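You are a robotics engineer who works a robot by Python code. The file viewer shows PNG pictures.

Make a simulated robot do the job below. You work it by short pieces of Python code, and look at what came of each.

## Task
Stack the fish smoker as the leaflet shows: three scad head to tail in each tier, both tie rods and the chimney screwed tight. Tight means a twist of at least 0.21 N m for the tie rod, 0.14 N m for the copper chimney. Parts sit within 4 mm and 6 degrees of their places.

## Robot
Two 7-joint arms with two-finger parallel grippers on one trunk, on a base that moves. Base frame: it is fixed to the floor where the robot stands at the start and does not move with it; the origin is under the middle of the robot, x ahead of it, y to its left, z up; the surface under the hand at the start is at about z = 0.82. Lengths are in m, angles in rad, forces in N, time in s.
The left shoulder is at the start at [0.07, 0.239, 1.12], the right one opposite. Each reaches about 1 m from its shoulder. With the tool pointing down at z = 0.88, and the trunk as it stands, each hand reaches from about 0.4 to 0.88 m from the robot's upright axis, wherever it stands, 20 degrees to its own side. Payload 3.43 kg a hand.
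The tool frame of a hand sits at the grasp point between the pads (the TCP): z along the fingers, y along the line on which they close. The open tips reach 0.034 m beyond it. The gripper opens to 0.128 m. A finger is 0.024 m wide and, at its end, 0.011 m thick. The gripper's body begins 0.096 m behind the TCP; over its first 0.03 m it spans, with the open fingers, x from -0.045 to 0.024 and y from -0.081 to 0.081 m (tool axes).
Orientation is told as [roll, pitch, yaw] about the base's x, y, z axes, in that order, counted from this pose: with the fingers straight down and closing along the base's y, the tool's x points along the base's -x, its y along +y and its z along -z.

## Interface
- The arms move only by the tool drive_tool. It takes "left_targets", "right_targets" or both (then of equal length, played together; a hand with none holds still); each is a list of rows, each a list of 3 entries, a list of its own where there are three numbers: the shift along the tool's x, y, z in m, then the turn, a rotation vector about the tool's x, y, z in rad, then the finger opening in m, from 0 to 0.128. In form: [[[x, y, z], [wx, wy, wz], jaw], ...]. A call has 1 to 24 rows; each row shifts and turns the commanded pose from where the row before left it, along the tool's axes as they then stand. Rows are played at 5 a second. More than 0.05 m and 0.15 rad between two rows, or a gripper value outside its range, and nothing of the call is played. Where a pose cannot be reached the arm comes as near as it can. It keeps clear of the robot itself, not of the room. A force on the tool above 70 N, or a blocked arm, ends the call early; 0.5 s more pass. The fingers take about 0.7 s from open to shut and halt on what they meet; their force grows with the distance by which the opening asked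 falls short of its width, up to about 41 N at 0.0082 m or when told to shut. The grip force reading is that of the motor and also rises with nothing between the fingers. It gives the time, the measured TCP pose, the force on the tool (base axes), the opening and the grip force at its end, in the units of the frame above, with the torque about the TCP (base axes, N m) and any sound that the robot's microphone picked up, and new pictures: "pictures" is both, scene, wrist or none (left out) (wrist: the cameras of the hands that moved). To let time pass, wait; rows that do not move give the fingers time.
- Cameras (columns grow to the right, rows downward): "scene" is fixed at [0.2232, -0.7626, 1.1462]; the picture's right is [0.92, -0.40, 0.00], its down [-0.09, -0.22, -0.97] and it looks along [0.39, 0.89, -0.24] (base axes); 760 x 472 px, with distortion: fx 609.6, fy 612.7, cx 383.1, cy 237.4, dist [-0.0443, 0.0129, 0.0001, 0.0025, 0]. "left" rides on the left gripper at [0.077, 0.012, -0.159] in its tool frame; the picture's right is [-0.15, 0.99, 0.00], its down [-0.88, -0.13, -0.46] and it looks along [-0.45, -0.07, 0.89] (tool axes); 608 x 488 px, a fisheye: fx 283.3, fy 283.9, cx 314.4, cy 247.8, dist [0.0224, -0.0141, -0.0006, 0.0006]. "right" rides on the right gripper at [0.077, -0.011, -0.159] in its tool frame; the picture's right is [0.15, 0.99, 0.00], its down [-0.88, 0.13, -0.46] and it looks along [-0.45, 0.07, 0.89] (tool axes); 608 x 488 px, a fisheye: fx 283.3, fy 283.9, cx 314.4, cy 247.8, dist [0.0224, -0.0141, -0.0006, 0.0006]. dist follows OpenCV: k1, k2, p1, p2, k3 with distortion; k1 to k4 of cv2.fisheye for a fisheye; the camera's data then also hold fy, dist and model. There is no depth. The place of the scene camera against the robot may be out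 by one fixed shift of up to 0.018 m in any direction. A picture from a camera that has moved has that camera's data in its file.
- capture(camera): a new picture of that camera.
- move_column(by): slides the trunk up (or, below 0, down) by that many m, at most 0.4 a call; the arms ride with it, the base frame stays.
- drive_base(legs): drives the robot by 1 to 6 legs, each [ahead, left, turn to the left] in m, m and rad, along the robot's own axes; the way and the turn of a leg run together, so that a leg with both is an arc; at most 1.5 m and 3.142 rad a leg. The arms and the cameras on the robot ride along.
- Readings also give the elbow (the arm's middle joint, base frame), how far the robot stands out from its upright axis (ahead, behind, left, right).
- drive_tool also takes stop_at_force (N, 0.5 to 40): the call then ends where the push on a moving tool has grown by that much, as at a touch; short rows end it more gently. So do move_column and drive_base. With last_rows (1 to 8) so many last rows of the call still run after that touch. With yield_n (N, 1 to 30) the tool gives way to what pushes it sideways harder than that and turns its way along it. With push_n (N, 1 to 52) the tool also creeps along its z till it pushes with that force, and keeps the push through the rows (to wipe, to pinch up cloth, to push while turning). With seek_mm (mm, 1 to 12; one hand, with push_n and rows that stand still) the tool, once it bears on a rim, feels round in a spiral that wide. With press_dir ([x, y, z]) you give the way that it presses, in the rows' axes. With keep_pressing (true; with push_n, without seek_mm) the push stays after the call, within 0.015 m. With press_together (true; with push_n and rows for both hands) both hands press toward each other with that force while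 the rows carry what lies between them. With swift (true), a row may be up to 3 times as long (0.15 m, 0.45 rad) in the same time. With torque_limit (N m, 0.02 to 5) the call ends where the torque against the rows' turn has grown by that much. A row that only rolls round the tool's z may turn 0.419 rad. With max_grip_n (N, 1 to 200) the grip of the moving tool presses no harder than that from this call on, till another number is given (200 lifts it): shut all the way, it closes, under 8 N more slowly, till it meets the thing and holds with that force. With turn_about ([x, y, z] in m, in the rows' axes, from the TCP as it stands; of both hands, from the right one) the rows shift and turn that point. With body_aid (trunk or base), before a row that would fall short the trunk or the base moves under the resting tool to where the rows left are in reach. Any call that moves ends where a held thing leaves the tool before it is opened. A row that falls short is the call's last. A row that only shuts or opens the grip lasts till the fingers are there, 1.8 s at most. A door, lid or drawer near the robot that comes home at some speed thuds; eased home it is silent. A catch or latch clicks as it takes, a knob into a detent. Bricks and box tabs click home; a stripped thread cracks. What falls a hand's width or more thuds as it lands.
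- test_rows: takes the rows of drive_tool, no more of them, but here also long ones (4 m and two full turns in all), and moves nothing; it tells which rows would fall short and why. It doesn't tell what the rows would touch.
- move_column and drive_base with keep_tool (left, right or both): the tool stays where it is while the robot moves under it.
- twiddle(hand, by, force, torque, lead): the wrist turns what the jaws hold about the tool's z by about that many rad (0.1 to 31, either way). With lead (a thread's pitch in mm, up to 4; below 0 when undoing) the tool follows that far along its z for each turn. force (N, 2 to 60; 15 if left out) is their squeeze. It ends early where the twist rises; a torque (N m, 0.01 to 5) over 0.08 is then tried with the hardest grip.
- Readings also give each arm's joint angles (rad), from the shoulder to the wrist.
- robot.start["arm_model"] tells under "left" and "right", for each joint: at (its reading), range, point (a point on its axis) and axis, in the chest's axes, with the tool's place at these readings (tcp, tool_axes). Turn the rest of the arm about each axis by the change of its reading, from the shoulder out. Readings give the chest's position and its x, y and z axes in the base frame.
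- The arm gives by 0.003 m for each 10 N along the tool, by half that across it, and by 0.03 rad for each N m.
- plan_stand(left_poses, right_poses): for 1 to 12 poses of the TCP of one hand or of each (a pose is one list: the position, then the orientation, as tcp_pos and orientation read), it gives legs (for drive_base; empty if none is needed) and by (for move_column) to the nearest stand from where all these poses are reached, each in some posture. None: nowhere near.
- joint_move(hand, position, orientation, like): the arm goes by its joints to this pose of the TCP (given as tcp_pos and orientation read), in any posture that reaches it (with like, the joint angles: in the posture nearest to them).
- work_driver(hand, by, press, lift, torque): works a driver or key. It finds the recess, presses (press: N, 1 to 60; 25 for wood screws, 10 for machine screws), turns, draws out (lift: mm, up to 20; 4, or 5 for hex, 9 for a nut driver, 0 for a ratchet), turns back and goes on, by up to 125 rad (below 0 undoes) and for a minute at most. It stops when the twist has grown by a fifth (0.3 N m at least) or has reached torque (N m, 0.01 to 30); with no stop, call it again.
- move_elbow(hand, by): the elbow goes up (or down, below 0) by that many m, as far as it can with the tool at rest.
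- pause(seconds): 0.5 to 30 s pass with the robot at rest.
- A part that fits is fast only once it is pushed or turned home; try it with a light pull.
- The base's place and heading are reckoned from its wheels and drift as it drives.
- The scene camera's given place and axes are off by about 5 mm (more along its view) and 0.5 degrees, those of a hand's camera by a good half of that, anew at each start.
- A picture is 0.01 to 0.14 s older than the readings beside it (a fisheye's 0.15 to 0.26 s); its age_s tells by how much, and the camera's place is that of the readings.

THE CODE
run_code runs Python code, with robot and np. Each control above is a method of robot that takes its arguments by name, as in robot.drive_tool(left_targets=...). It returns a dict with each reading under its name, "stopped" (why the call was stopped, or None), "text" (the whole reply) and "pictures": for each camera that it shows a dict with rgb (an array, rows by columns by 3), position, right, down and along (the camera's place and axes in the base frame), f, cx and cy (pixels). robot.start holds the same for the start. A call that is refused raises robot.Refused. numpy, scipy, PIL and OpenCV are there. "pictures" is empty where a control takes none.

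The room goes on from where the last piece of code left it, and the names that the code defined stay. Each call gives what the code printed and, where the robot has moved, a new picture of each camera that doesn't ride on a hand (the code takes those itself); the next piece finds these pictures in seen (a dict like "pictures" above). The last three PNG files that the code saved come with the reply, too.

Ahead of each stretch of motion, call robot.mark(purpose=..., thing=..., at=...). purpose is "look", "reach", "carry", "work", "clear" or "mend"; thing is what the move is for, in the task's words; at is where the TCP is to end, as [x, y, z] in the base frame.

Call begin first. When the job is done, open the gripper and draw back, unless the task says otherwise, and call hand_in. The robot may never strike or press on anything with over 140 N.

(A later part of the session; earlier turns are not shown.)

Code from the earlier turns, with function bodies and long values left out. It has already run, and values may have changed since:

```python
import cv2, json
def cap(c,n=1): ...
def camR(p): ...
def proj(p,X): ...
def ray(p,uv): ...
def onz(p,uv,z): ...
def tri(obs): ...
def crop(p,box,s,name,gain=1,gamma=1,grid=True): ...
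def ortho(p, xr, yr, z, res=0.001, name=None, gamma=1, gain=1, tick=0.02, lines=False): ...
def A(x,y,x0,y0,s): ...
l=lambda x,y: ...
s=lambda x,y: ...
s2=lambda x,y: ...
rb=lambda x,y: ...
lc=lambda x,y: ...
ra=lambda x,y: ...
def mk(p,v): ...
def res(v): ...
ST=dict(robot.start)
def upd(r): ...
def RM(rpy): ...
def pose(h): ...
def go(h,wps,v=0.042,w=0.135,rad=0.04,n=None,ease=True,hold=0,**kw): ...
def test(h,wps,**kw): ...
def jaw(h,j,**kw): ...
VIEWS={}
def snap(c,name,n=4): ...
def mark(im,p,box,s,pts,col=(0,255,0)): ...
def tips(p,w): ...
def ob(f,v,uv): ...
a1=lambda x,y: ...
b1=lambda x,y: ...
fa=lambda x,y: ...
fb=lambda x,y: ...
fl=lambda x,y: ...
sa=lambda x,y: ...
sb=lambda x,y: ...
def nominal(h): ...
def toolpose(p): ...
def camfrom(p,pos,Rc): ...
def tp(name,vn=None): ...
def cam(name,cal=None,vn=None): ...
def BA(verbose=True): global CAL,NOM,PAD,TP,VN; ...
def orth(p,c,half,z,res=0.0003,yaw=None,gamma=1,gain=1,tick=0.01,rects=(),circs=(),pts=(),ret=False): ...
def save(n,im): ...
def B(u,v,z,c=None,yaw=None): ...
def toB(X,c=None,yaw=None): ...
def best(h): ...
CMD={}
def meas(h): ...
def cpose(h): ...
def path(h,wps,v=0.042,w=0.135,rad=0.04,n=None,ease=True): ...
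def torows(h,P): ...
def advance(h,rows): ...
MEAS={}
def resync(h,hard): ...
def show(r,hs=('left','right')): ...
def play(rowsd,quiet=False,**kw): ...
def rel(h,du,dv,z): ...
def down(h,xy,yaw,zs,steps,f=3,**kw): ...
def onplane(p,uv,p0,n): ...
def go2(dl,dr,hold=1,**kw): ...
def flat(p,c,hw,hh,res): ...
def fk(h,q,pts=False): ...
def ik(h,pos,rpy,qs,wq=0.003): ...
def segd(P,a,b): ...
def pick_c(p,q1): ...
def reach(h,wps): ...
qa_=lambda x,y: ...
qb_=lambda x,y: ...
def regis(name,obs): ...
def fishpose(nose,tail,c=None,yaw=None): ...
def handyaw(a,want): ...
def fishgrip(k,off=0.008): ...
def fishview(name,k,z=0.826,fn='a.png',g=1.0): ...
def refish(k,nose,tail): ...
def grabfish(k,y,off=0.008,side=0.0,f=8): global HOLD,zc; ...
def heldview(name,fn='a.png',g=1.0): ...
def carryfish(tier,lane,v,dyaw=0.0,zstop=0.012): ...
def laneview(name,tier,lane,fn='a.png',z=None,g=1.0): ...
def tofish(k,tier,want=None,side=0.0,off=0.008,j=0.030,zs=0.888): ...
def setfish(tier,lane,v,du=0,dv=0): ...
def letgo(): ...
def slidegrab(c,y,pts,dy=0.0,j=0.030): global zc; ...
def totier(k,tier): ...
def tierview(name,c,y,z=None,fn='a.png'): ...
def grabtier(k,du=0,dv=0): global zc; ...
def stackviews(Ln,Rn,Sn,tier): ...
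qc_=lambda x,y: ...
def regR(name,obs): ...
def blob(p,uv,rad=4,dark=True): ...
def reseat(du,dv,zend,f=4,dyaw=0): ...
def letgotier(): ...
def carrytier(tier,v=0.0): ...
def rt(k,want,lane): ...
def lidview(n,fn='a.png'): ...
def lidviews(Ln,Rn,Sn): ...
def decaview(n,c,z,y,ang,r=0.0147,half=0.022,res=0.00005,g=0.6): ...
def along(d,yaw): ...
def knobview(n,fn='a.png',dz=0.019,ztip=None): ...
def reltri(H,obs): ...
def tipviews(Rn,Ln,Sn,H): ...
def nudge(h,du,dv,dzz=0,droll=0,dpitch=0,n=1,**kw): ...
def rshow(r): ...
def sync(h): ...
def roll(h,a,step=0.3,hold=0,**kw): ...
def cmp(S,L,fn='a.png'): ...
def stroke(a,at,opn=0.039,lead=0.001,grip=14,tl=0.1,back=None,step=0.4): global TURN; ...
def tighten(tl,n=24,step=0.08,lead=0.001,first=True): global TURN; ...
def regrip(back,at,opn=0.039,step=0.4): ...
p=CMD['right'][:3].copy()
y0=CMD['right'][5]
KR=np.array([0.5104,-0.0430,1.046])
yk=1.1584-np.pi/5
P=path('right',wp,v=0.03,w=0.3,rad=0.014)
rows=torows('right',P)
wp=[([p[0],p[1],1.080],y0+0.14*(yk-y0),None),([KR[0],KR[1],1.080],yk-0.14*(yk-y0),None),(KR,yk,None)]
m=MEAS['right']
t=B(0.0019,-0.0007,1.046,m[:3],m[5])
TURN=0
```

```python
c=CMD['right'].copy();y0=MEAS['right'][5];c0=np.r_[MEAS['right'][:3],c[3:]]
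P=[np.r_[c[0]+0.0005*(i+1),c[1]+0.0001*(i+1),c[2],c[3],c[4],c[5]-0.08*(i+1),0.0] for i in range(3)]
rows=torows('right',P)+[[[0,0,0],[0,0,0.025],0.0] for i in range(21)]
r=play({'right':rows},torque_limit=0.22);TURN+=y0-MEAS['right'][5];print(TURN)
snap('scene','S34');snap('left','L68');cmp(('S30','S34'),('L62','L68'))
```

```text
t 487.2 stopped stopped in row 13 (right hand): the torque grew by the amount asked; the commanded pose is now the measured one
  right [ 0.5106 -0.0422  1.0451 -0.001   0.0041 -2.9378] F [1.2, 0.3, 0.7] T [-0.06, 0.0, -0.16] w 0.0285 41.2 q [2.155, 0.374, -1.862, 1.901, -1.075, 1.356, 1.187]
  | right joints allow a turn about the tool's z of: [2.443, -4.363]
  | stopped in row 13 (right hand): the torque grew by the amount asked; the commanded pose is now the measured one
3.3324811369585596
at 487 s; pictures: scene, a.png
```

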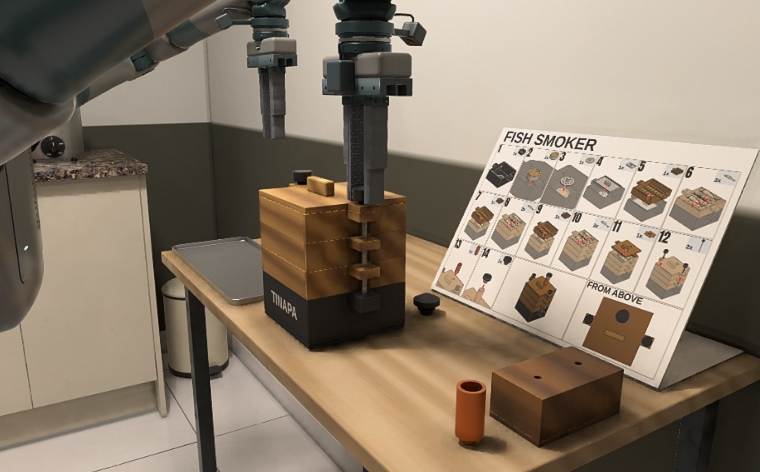

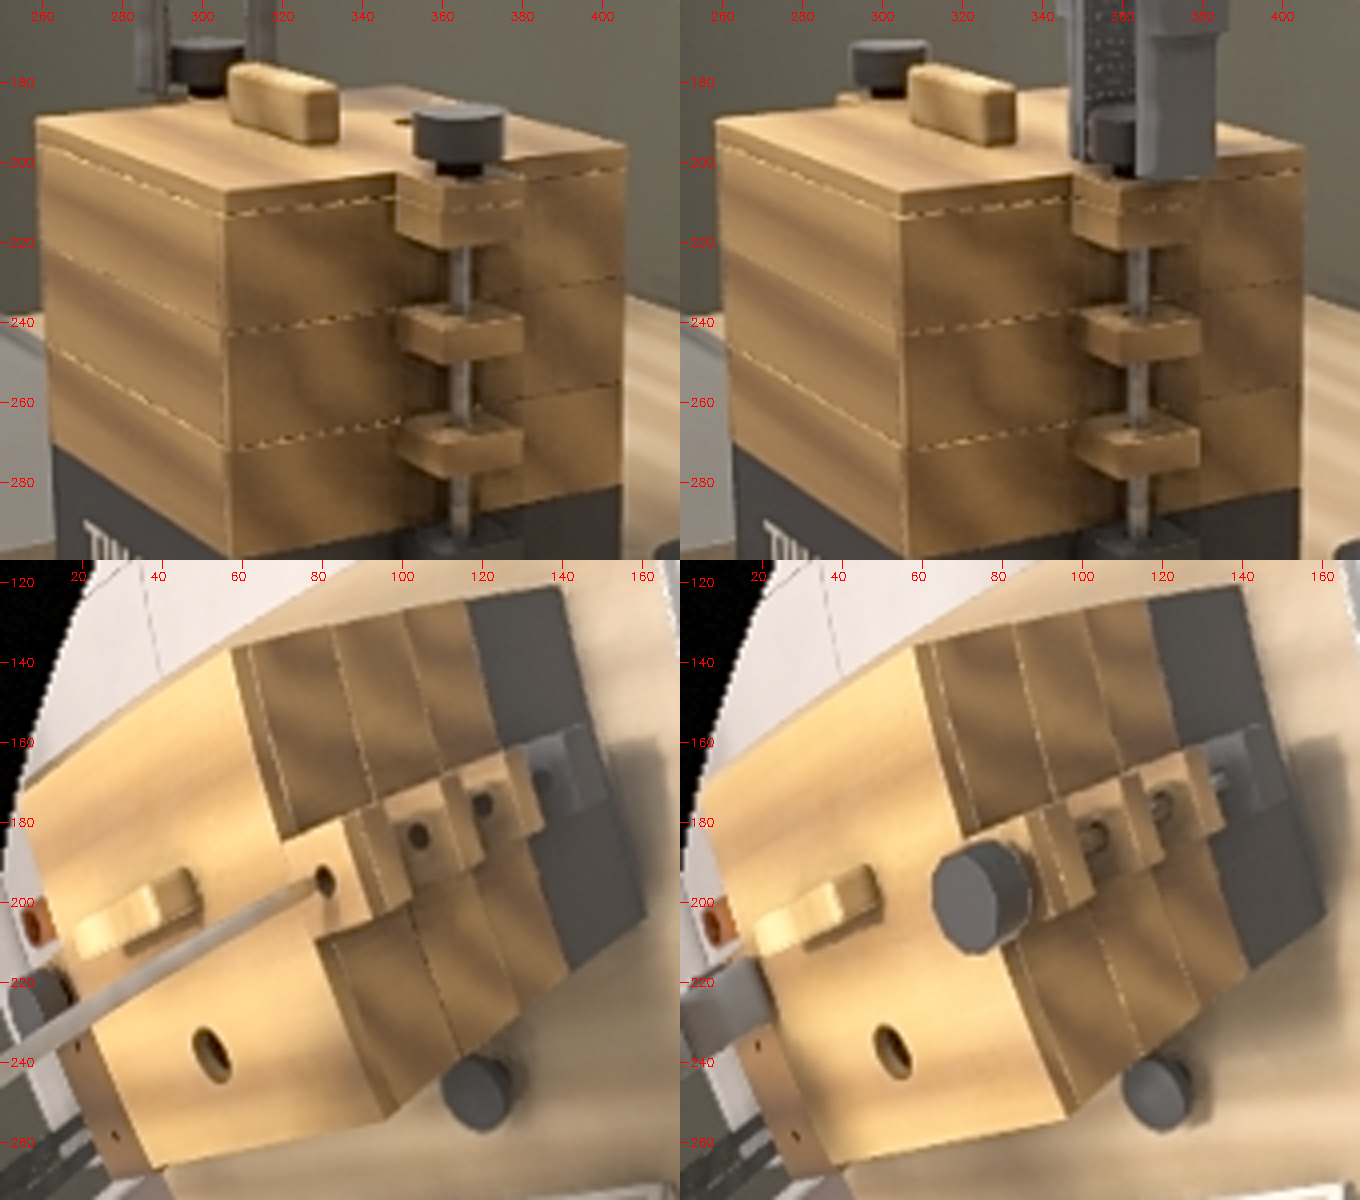

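```python
y0=MEAS['right'][5];r=roll('right',0.075,0.04,hold=1);print(y0-MEAS['right'][5])
```

```text
!! off by [ 0.001  -0.0005 -0.0004  0.0012 -0.0015  0.031 ]
t 487.9 stopped None
  right [ 0.5117 -0.0427  1.0447 -0.0001  0.0025 -2.9818] F [-0.8, -1.1, -0.4] T [0.04, 0.07, 0.57] w 0.0286 40.5 q [2.159, 0.372, -1.869, 1.897, -1.07, 1.353, 1.227]
  | right joints allow a turn about the tool's z of: [2.269, -4.363]
0.04404355541060401
at 488 s; pictures: scene
```

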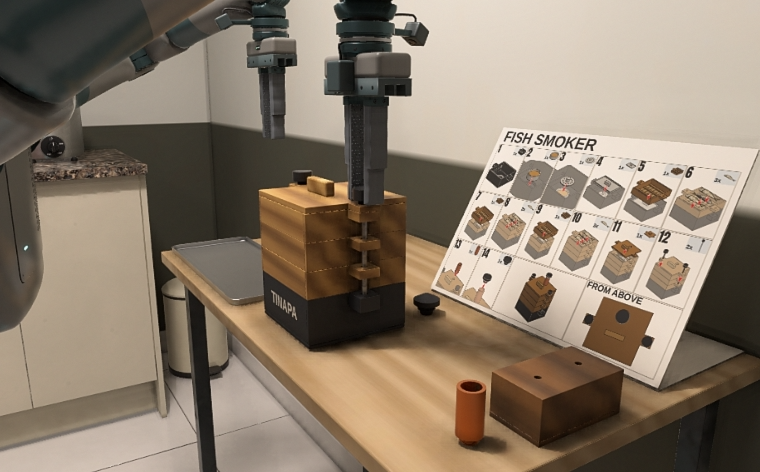

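```python
snap('right','R45')
def decafit(n,ztop,c0):
    """fit a regular decagon to the knob's top edge: centre, flat normal (as a yaw)"""
    p=cam(n);g=cv2.GaussianBlur(p['rgb'].astype(np.float32),(0,0),0.5);pos,R=tp(n);y=np.arctan2(-R[1,0],-R[0,0])
    def score(x):
        s=0
        for k in range(10):
            a=x[2]+np.pi/2+k*np.pi/5;nv=np.array([np.cos(a),np.sin(a)]);tv=np.array([-nv[1],nv[0]])
            if abs(np.cos(a-y))<0.3 or np.cos(a-y)<0: continue
            t=np.linspace(-0.0042,0.0042,15)[:,None];v=[]
            for d in(-0.0005,0.0005):
                X=np.c_[x[:2]+nv*(x[3]+d)+tv*t,np.full(15,ztop)];uv=proj(p,X).astype(np.float32);v.append(cv2.remap(g,uv[None,:,0],uv[None,:,1],cv2.INTER_CUBIC)[0])
            s+=np.linalg.norm(v[1]-v[0],axis=1).mean()
        return -s
    from scipy.optimize import minimize
    best_=min((minimize(lambda z:score(np.r_[z[:2]/1000+c0,z[2]/10,0.0139]),[dx,dy,10*(y+da)],method='Nelder-Mead',options=dict(initial_simplex=np.array([dx,dy,10*(y+da)])+np.r_[np.zeros((1,3)),np.eye(3)*0.4])) for dx in(-1,1) for dy in(-1,1) for da in(-0.2,0,0.2)),key=lambda o:o.fun)
    z=best_.x;print(n,'centre',z[:2]/1000+c0,'flat yaw',z[2]/10,'mod',(z[2]/10)%(np.pi/5),'hand yaw',y,best_.fun);return np.r_[z[:2]/1000+c0,ztop],z[2]/10
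ims=[]
for n in('R33','R43','R44','R45'):
    c,a=decafit(n,1.027,np.array([0.5104,-0.043]));ims.append(decaview(n,c,1.027,a,np.radians(18),r=0.0146,half=0.02,res=0.0001))
save('a.png',np.hstack(ims))
```

```text
R33 centre [ 0.5094 -0.0428] flat yaw -2.1614505066094827 mod 0.3518236162623518 hand yaw -2.4832887807034583 -631.00634765625
R43 centre [ 0.5115 -0.0429] flat yaw 0.828097493807481 mod 0.19977896308952237 hand yaw 0.5127456507867025 -113.19071960449219
R44 centre [ 0.5087 -0.0433] flat yaw -2.5390325316360816 mod 0.6025601219537116 hand yaw -2.4977155886240263 -462.6114501953125
R45 centre [ 0.5093 -0.0431] flat yaw -2.932869253965724 mod 0.20872339962406894 hand yaw -2.98181646165371 -265.58203125
at 488 s; pictures: a.png
```

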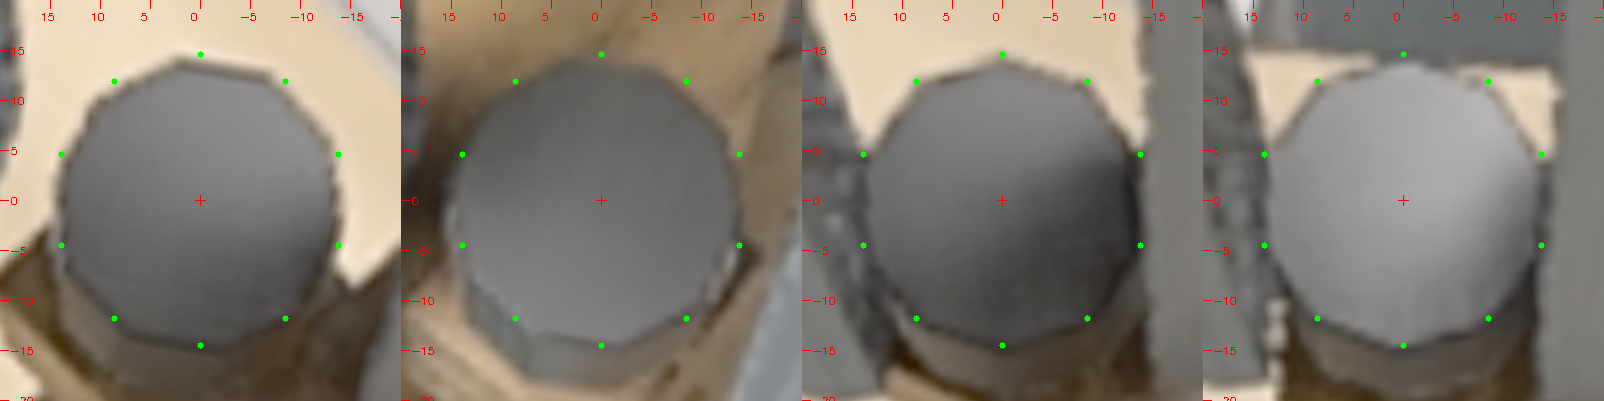

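```python
y0=MEAS['right'][5]
for i in range(7):
    r=roll('right',0.022,0.04,quiet=True);T=r['right_torque'][2];print(i,round(y0-MEAS['right'][5],3),T,[l for l in r['text'].split('\n') if 'sound' in l or 'crack' in l])
    if T>0.68:break
snap('right','R46');c,a=decafit('R46',1.027,np.array([0.5094,-0.043]))
```

```text
0 0.023 0.58 []
1 0.045 0.47 []
2 0.068 0.46 []
3 0.093 0.43 []
4 0.115 0.4 []
5 0.14 0.4 []
6 0.165 0.28 []
R46 centre [ 0.5097 -0.0428] flat yaw 3.3064643496149957 mod 0.16487169602520257 hand yaw 3.1361438996221587 -264.0899963378906
at 492 s; pictures: scene
```

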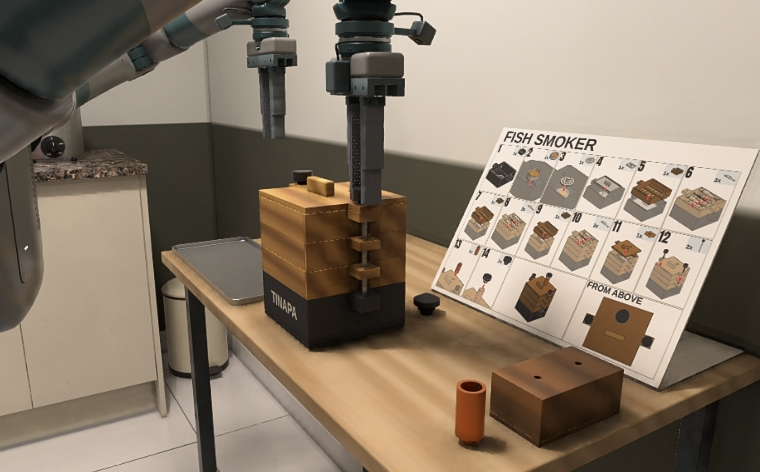

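```python
print(r['text'])
ims=[decaview(n,np.array([0.5095,-0.043,1.027]),1.027,-2.95,np.radians(18),r=0.0146,half=0.025,res=0.00008) for n in('R45','R46')]
save('a.png',np.hstack(ims))
snap('scene','S35');snap('left','L69');cmp(('S34','S35'),('L68','L69'),'b.png')
```

```text
time_s: 491.6
left_tcp_pos: [0.503, 0.3973, 1.0896]
left_orientation: [-0.007, -0.001, 0.158]
left_contact_force: [-0.6, -0.2, 0.0]
left_torque: [0.0, 0.03, -0.01]
left_width: 0.0304
left_finger_force: 0.0
left_joint angles: [2.079, 1.124, -1.639, 1.913, 1.913, -1.854, 0.988]
left_elbow: [0.2582, 0.6103, 1.2224]
right_tcp_pos: [0.5103, -0.0424, 1.0446]
right_orientation: [0.001, 0.003, 3.136]
right_contact_force: [1.0, -1.1, 0.1]
right_torque: [-0.06, -0.01, 0.28]
right_width: 0.0283
right_finger_force: 40.9
right_joint angles: [2.178, 0.368, -1.892, 1.902, -1.058, 1.332, 1.384]
right_elbow: [0.412, -0.3661, 1.3485]
right joints allow a turn about the tool's z of: [2.094, -4.538]
trunk travel left (down, up): [-0.6, 0.34]
robot x, y, heading: [0.0008, -0.0002, 0.001]
stands out: [0.61, 0.299, 0.688, 0.435]
chest position: [0.0042, 0.0007, 1.119]
chest axes: [[1.0, 0.0, -0.0038], [0.0, 1.0, -0.0011], [0.0038, 0.0011, 1.0]]
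at 492 s; pictures: a.png, b.png
```

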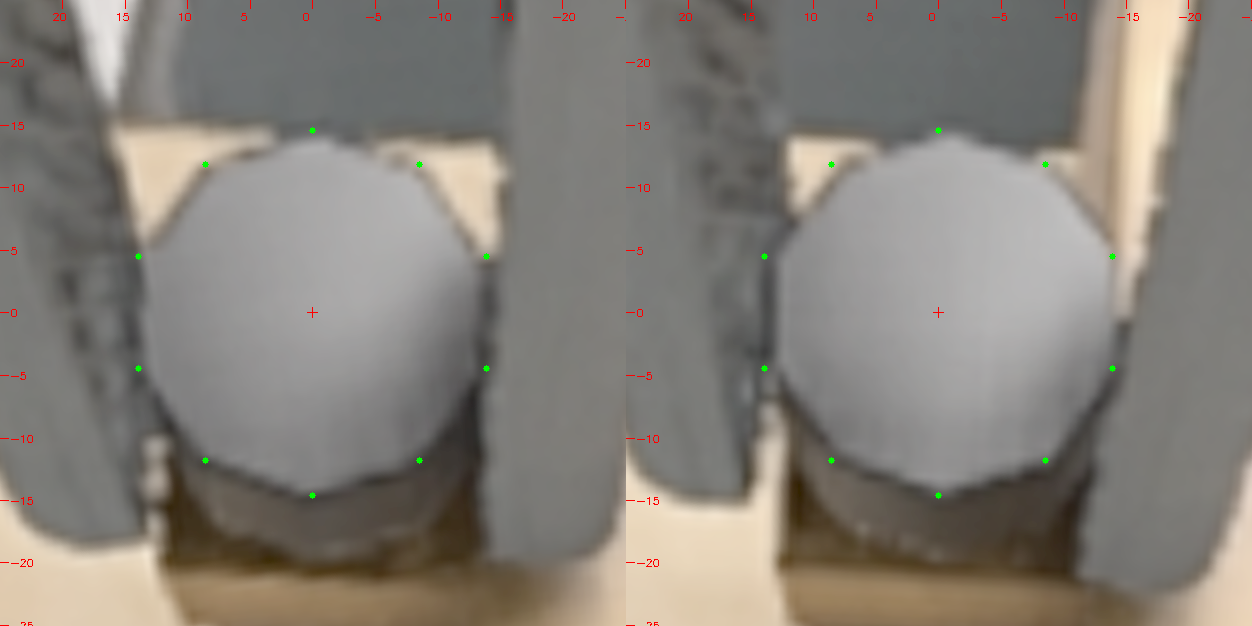

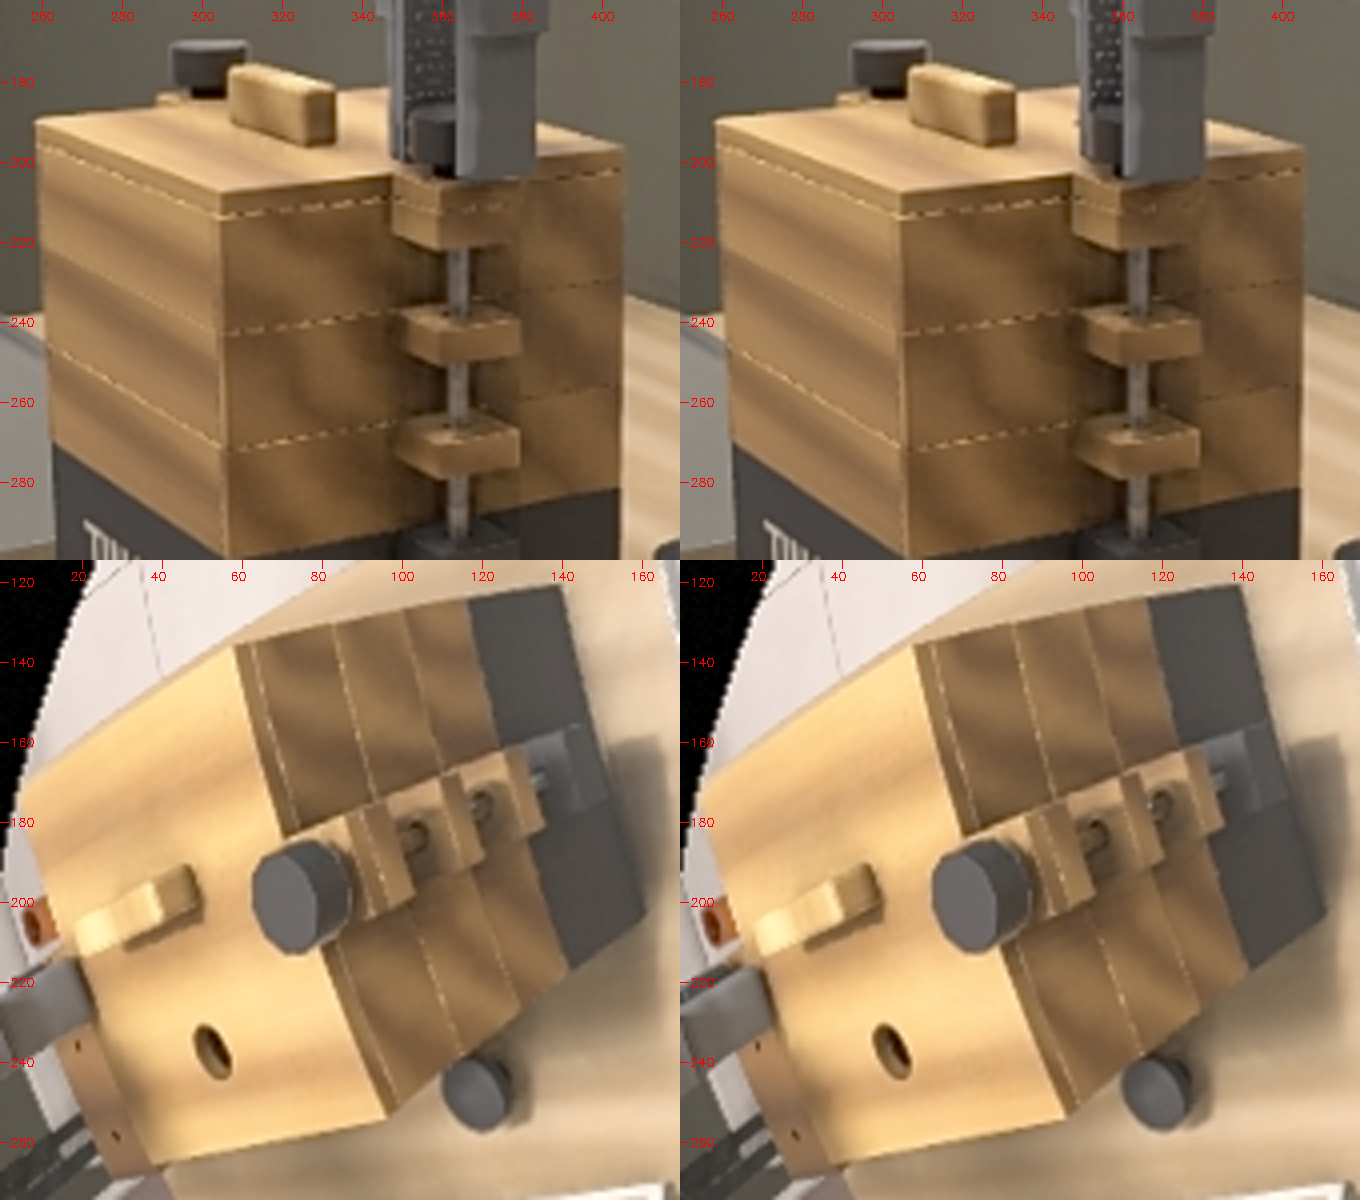

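```python
ch=np.array([0.5165,-0.2988,0.8768])
save('a.png',np.hstack([orth(cam(n),ch,0.022,0.8768,0.0001,yaw=0.0,gamma=0.8,tick=0.005,circs=[(0,0,0.014)]) for n in('R28','R29','R34')]))
HC=B(0.0400,0,1.0066)
save('b.png',np.hstack([orth(cam(n),HC,0.022,1.0066,0.0001,yaw=0.0,gamma=0.8,tick=0.005,circs=[(0,0,0.0103)]) for n in('R46','R44','L69')]))
im=crop(VIEWS['S35'],(440,370,505,455),12,None,gamma=0.7)
for z in(0.8196,0.828,0.8768):
    for rr in((0.010,) if z<0.82 else (0.014,)):
        for t in np.linspace(0,2*np.pi,36):
            x,y=proj(cam('S35'),np.array([0.5154+rr*np.cos(t),-0.2977+rr*np.sin(t),z]));cv2.circle(im,(int((x-440+.5)*12),int((y-370+.5)*12)),2,(0,255,0),-1)
save('c.png',im)
```

```text
at 492 s; pictures: a.png, b.png, c.png
```

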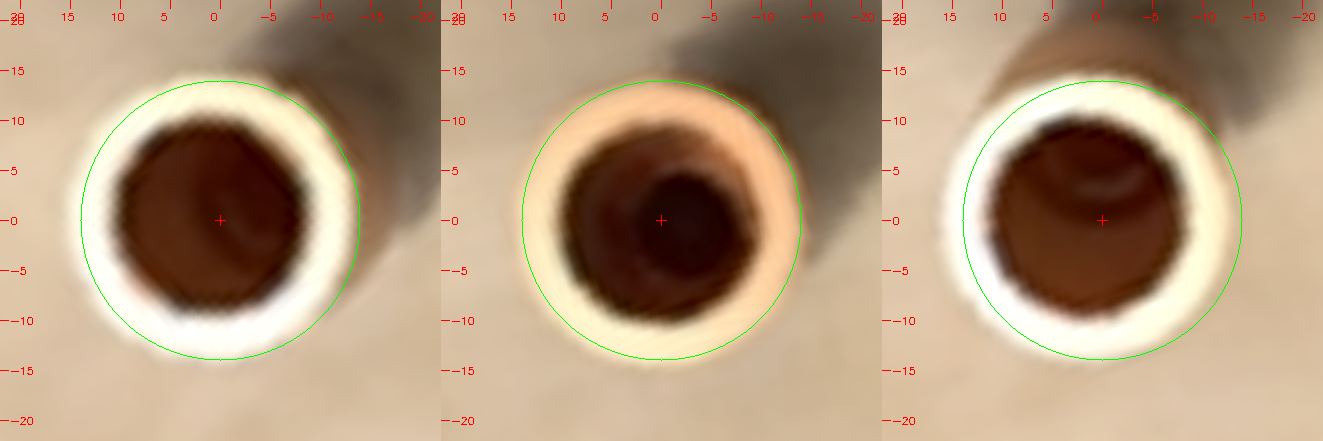

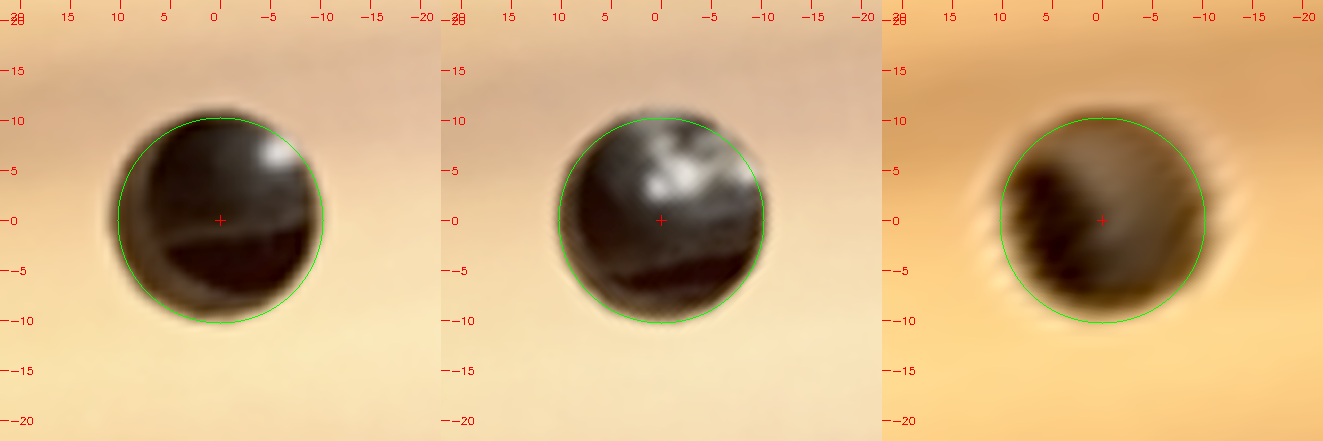

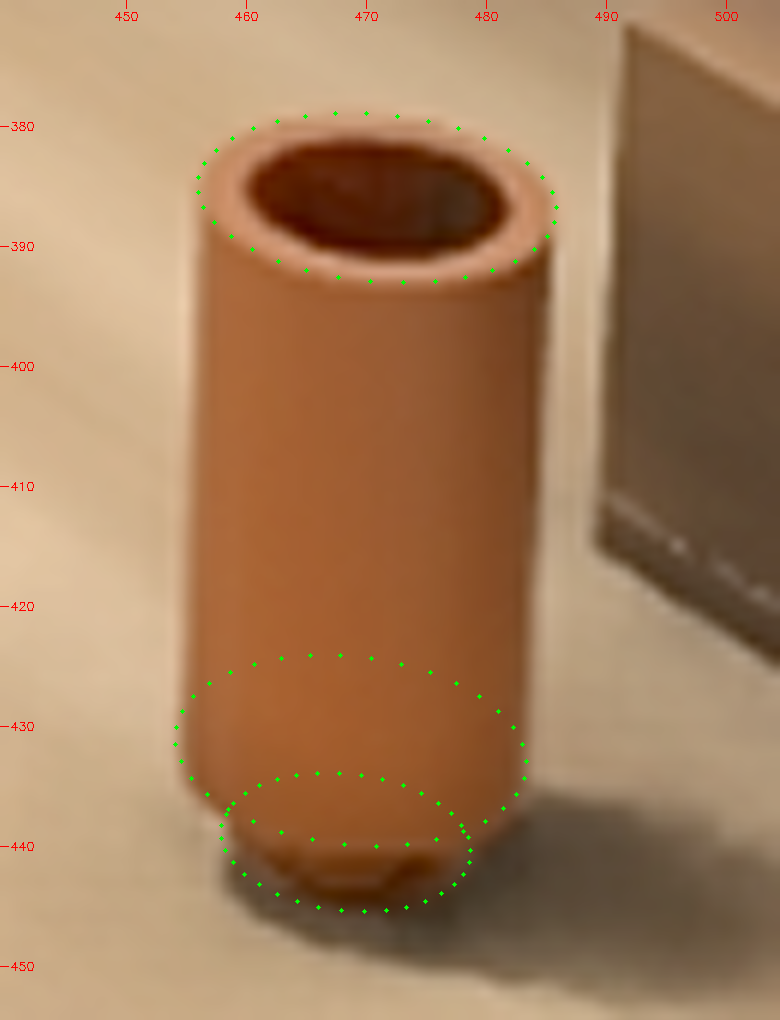

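```python
robot.mark(purpose='clear',thing='tie rod',at=[0.510,-0.045,1.075])
jaw('right',0.042,quiet=True);resync('right',True);print(CMD['right'])
ch=np.array([0.5168,-0.2982,0.8768]);HC=HC+[0.0004,0.0003,0];yc=-0.9
p=CMD['right'][:3].copy();y0=CMD['right'][5]
robot.mark(purpose='reach',thing='copper chimney',at=[ch[0],ch[1],0.889])
wp=[([p[0],p[1],1.078],y0+0.1*(yc-y0),None),([0.514,-0.16,1.06],y0+0.45*(yc-y0),None),([ch[0],ch[1],0.96],yc-0.1*(yc-y0),None),([ch[0],ch[1],0.917],yc,None)]
reach('right',wp)
r=go('right',wp,w=0.14,rad=[0.012,0.04,0.025],hold=1)
snap('right','R47')
def ringview(n,ztop,r=0.014,fn='a.png',g=0.8):
    pos,R=tp(n);y=np.arctan2(-R[1,0],-R[0,0]);c=pos+(pos[2]-ztop)*R[:,2]
    save(fn,orth(cam(n),c,0.03,ztop,0.00008,yaw=y,gamma=g,tick=0.005,circs=[(0,0,r)]));return c,y
c,y=ringview('R47',0.8768)
```

```text
[ 0.5103 -0.0416  1.0442  0.0003  0.002  -3.1524]
t 497.3 stopped None
  right [ 0.5152 -0.2991  0.9162  0.0045 -0.0027 -0.9057] F [0.6, 1.0, -0.1] T [-0.02, -0.01, 0.0] w 0.0421 0.0 q [1.813, 0.993, -1.78, 2.094, -1.468, 1.497, -1.152]
  | right joints allow a turn about the tool's z of: [4.189, -1.745]
at 497 s; pictures: scene, a.png
```

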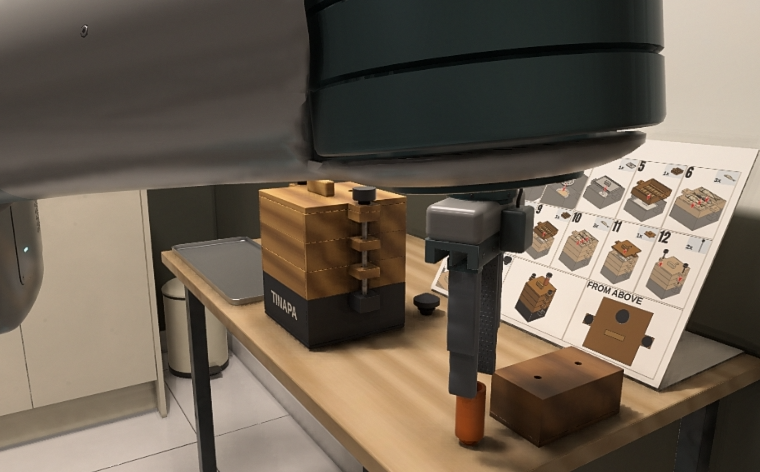

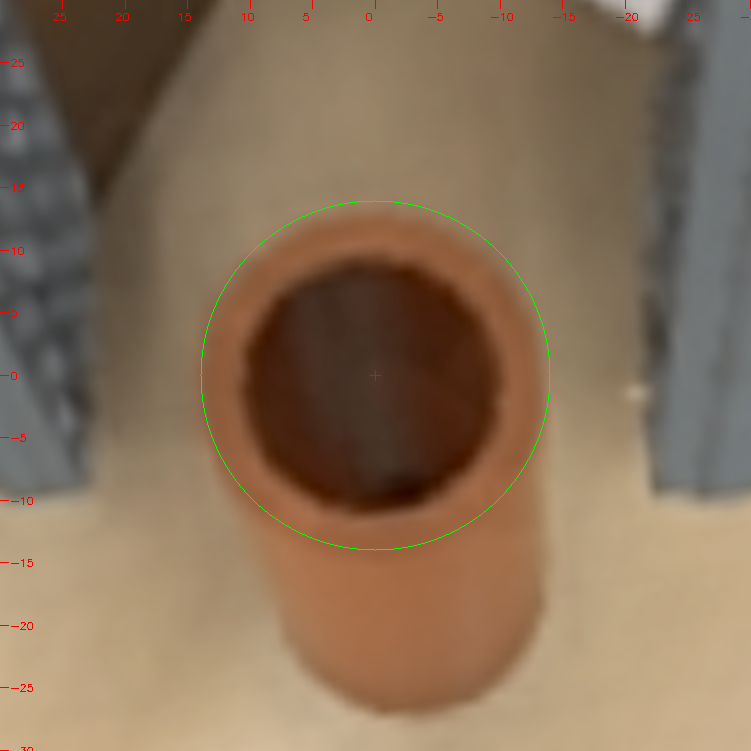

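```python
print(ST['right_elbow'])
t=B(-0.0008,0.0004,0.889,c,y);print(t)
r=down('right',t,yc,[0.889],[0.007],f=2)
if not r['stopped']: r=jaw('right',0.0,max_grip_n=25)
zg=MEAS['right'][2];snap('right','R48');c,y=ringview('R48',0.8768)
```

```text
[0.3265, -0.5812, 1.1769]
[ 0.5152 -0.2982  0.889 ]
t 498.9 stopped None
  right [ 0.5161 -0.2995  0.8892  0.0027 -0.0031 -0.9061] F [-0.3, 0.2, 0.7] T [0.02, 0.0, 0.0] w 0.0421 0.0 q [1.78, 0.991, -1.817, 2.098, -1.515, 1.45, -1.145]
  | right joints allow a turn about the tool's z of: [4.189, -1.745]
t 499.8 stopped None
  right [ 0.5159 -0.2992  0.8894 -0.0001 -0.0037 -0.906 ] F [0.18, -0.04, 0.18] T [-0.04, -0.01, 0.01] w 0.0267 22.9 q [1.782, 0.99, -1.819, 2.098, -1.513, 1.452, -1.145]
  | right joints allow a turn about the tool's z of: [4.189, -1.745]
at 500 s; pictures: scene, a.png
```

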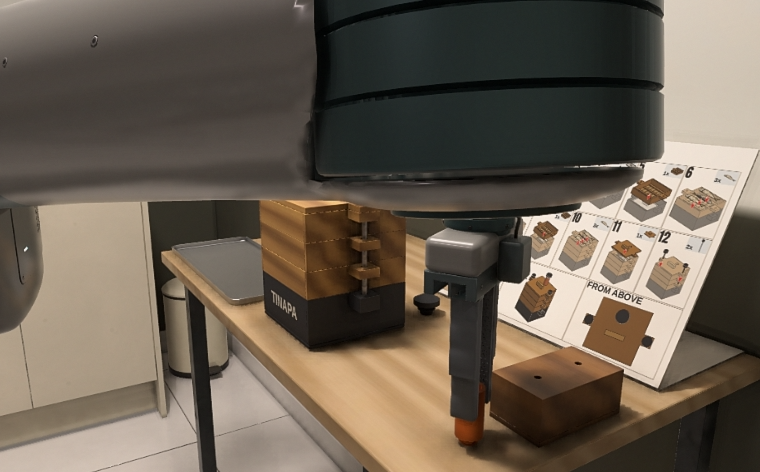

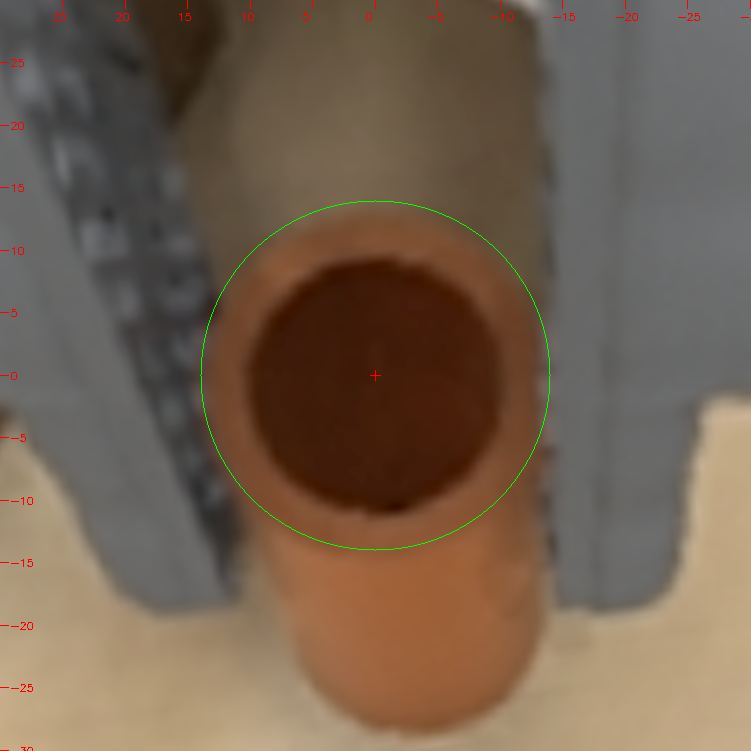

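```python
p=CMD['right'][:3].copy();y0=CMD['right'][5];y1=0.9;t=B(0.0008,0,0,HC,y1)
robot.mark(purpose='carry',thing='copper chimney',at=[t[0],t[1],1.069])
wp=[([p[0],p[1],0.96],y0+0.1*(y1-y0),None),([0.53,-0.15,1.118],y0+0.55*(y1-y0),None),([t[0],t[1],1.118],y1-0.06*(y1-y0),None),([t[0],t[1],1.081],y1,None)]
reach('right',wp)
r=go('right',wp,w=0.135,rad=[0.04,0.04,0.02],hold=2)
tipviews('R49','L70','S36',HC)
save('b.png',np.hstack([orth(cam('R49'),HC,0.025,z,0.0001,yaw=y1,gamma=0.8,tick=0.005,circs=[(0,0,rr)]) for z,rr in((1.0066,0.0105),(MEAS['right'][2]-0.0625,0.014))]))
```

```text
t 504.0 stopped None
  right [0.5361 0.0546 1.0826 0.0009 0.0014 0.8978] F [-0.29, -0.19, -0.58] T [0.02, 0.03, 0.01] w 0.0267 22.8 q [1.904, 0.161, -1.466, 1.611, -1.234, 1.707, -2.55]
  | right joints allow a turn about the tool's z of: [6.283, -0.524]
R49 [316.1928 201.1889] (np.int64(296), np.int64(176))
L70 [ 52.8117 237.667 ] (np.int64(33), np.int64(213))
S36 [355.8134 190.0196] (np.int64(336), np.int64(165))
at 504 s; pictures: scene, a.png, b.png
```

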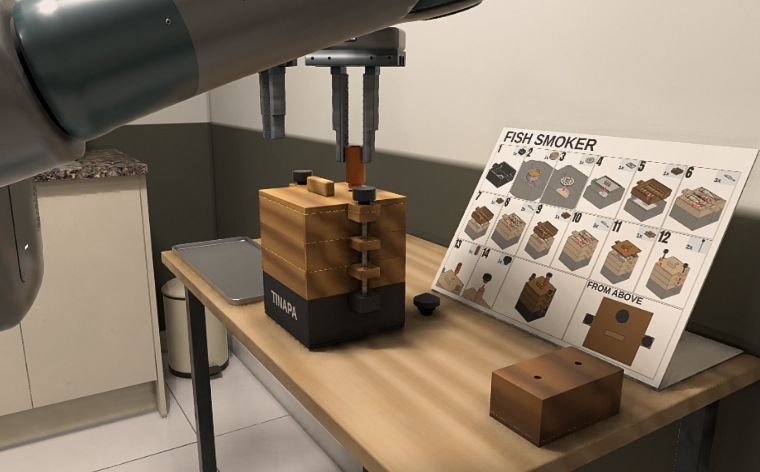

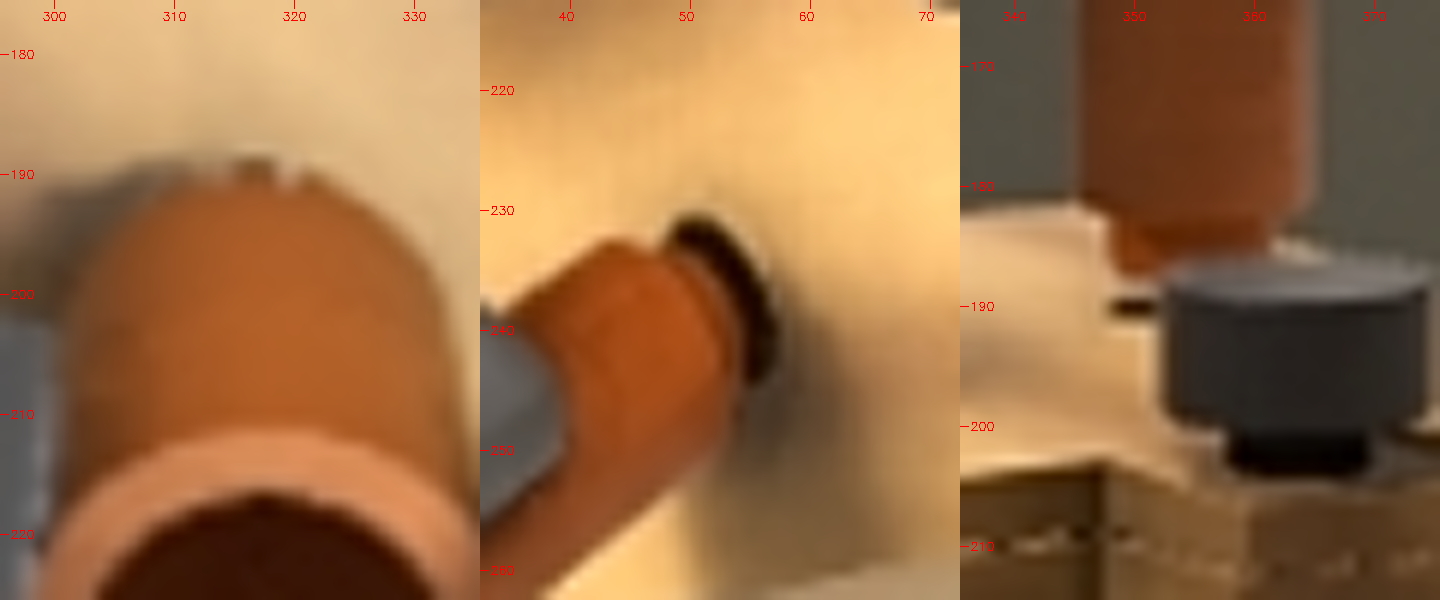

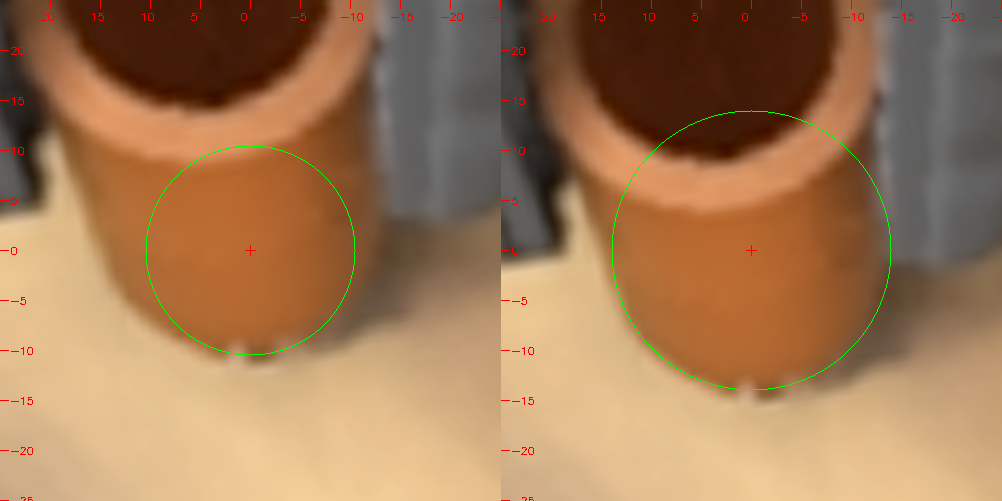

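```python
m=MEAS['right'];t=B(-0.0007,-0.0008,0,m[:3],y1);print(t)
r=down('right',t,y1,[1.067],[0.0012],f=3)
print('stub end below lid top',1.0066-(MEAS['right'][2]-0.0698))
tipviews('R50','L71','S37',HC)
```

```text
[0.5363 0.0536 0.    ]
t 505.8 stopped stopped in row 7 (right hand): the force on the tool changed by as much as was asked; the commanded pose now lies on the row's line, as far along as the tool got
  right [0.5356 0.0544 1.0766 0.0036 0.0017 0.8994] F [-0.6, 1.7, -0.5] T [-0.04, -0.01, 0.03] w 0.0267 22.7 q [1.895, 0.164, -1.47, 1.618, -1.241, 1.702, -2.548]
  | right joints allow a turn about the tool's z of: [6.283, -0.524]
  | stopped in row 7 (right hand): the force on the tool changed by as much as was asked; the commanded pose now lies on the row's line, as far along as the tool got
stub end below lid top -0.00024998622390492997
R50 [315.7311 203.8412] (np.int64(296), np.int64(179))
L71 [ 52.7251 237.7112] (np.int64(33), np.int64(213))
S37 [355.8134 190.0196] (np.int64(336), np.int64(165))
at 506 s; pictures: scene, a.png
```

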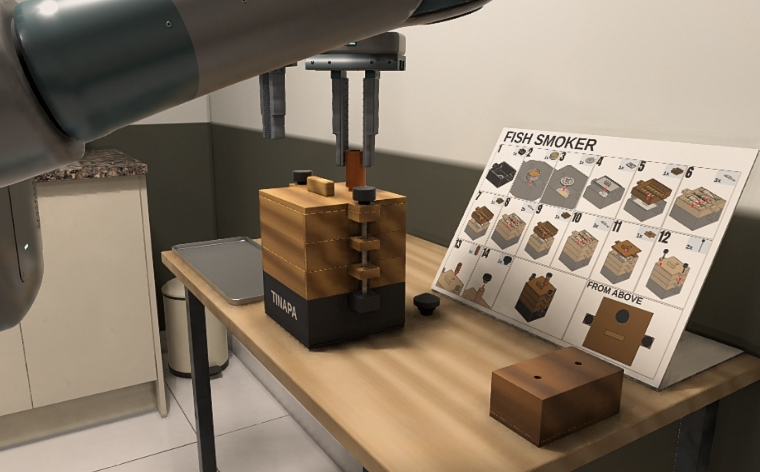

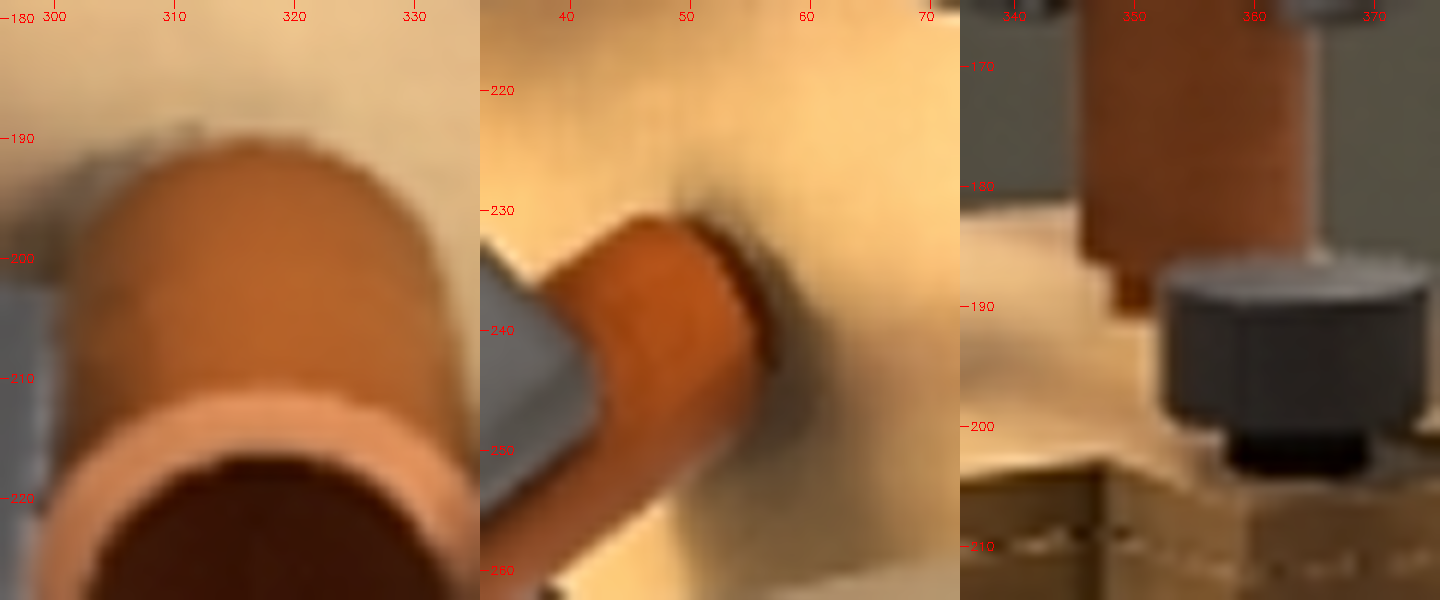

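```python
robot.mark(purpose='work',thing='copper chimney',at=[0.5357,0.054,1.071])
z0=MEAS['right'][2];c=CMD['right'].copy();print(c)
ax=np.array([0.5355,0.0541])
P=[np.r_[ax,c[2],0,0,c[5]-0.14,0.0]]
rows=torows('right',P)+[[[0,0,0],[0,0,0.29],0.0] for i in range(14)]+[[[0,0,0],[0,0,0.14],0.0]]
r=play({'right':rows},push_n=4,torque_limit=0.1,max_grip_n=15)
TURN=c[5]-MEAS['right'][5];print('sank',z0-MEAS['right'][2],TURN)
snap('scene','S38');snap('left','L72');snap('right','R51');ringview('R51',MEAS['right'][2]-0.0126,fn='b.png')
def chv(S,L,fn='a.png'):
    save(fn,np.vstack([np.hstack([crop(VIEWS[n],(330,135,390,200),8,None,gamma=0.7) for n in S]),np.hstack([crop(VIEWS[n],(10,215,70,275),8,None,gamma=0.7) for n in L])]))
chv(('S36','S37','S38'),('L70','L71','L72'))
```

```text
[0.5356 0.0544 1.0766 0.0011 0.0005 0.8998]
t 509.6 stopped None
  right [ 0.5343  0.0542  1.0753 -0.0074 -0.0016 -3.4356] F [-5.9, 3.7, 1.4] T [0.12, 0.21, 0.0] w 0.0273 16.3 q [2.285, 0.105, -2.005, 1.63, -0.843, 1.262, 1.543]
  | right joints allow a turn about the tool's z of: [1.92, -4.712]
sank 0.0013242599042357917 4.335423043176022
at 510 s; pictures: scene, b.png, a.png
```

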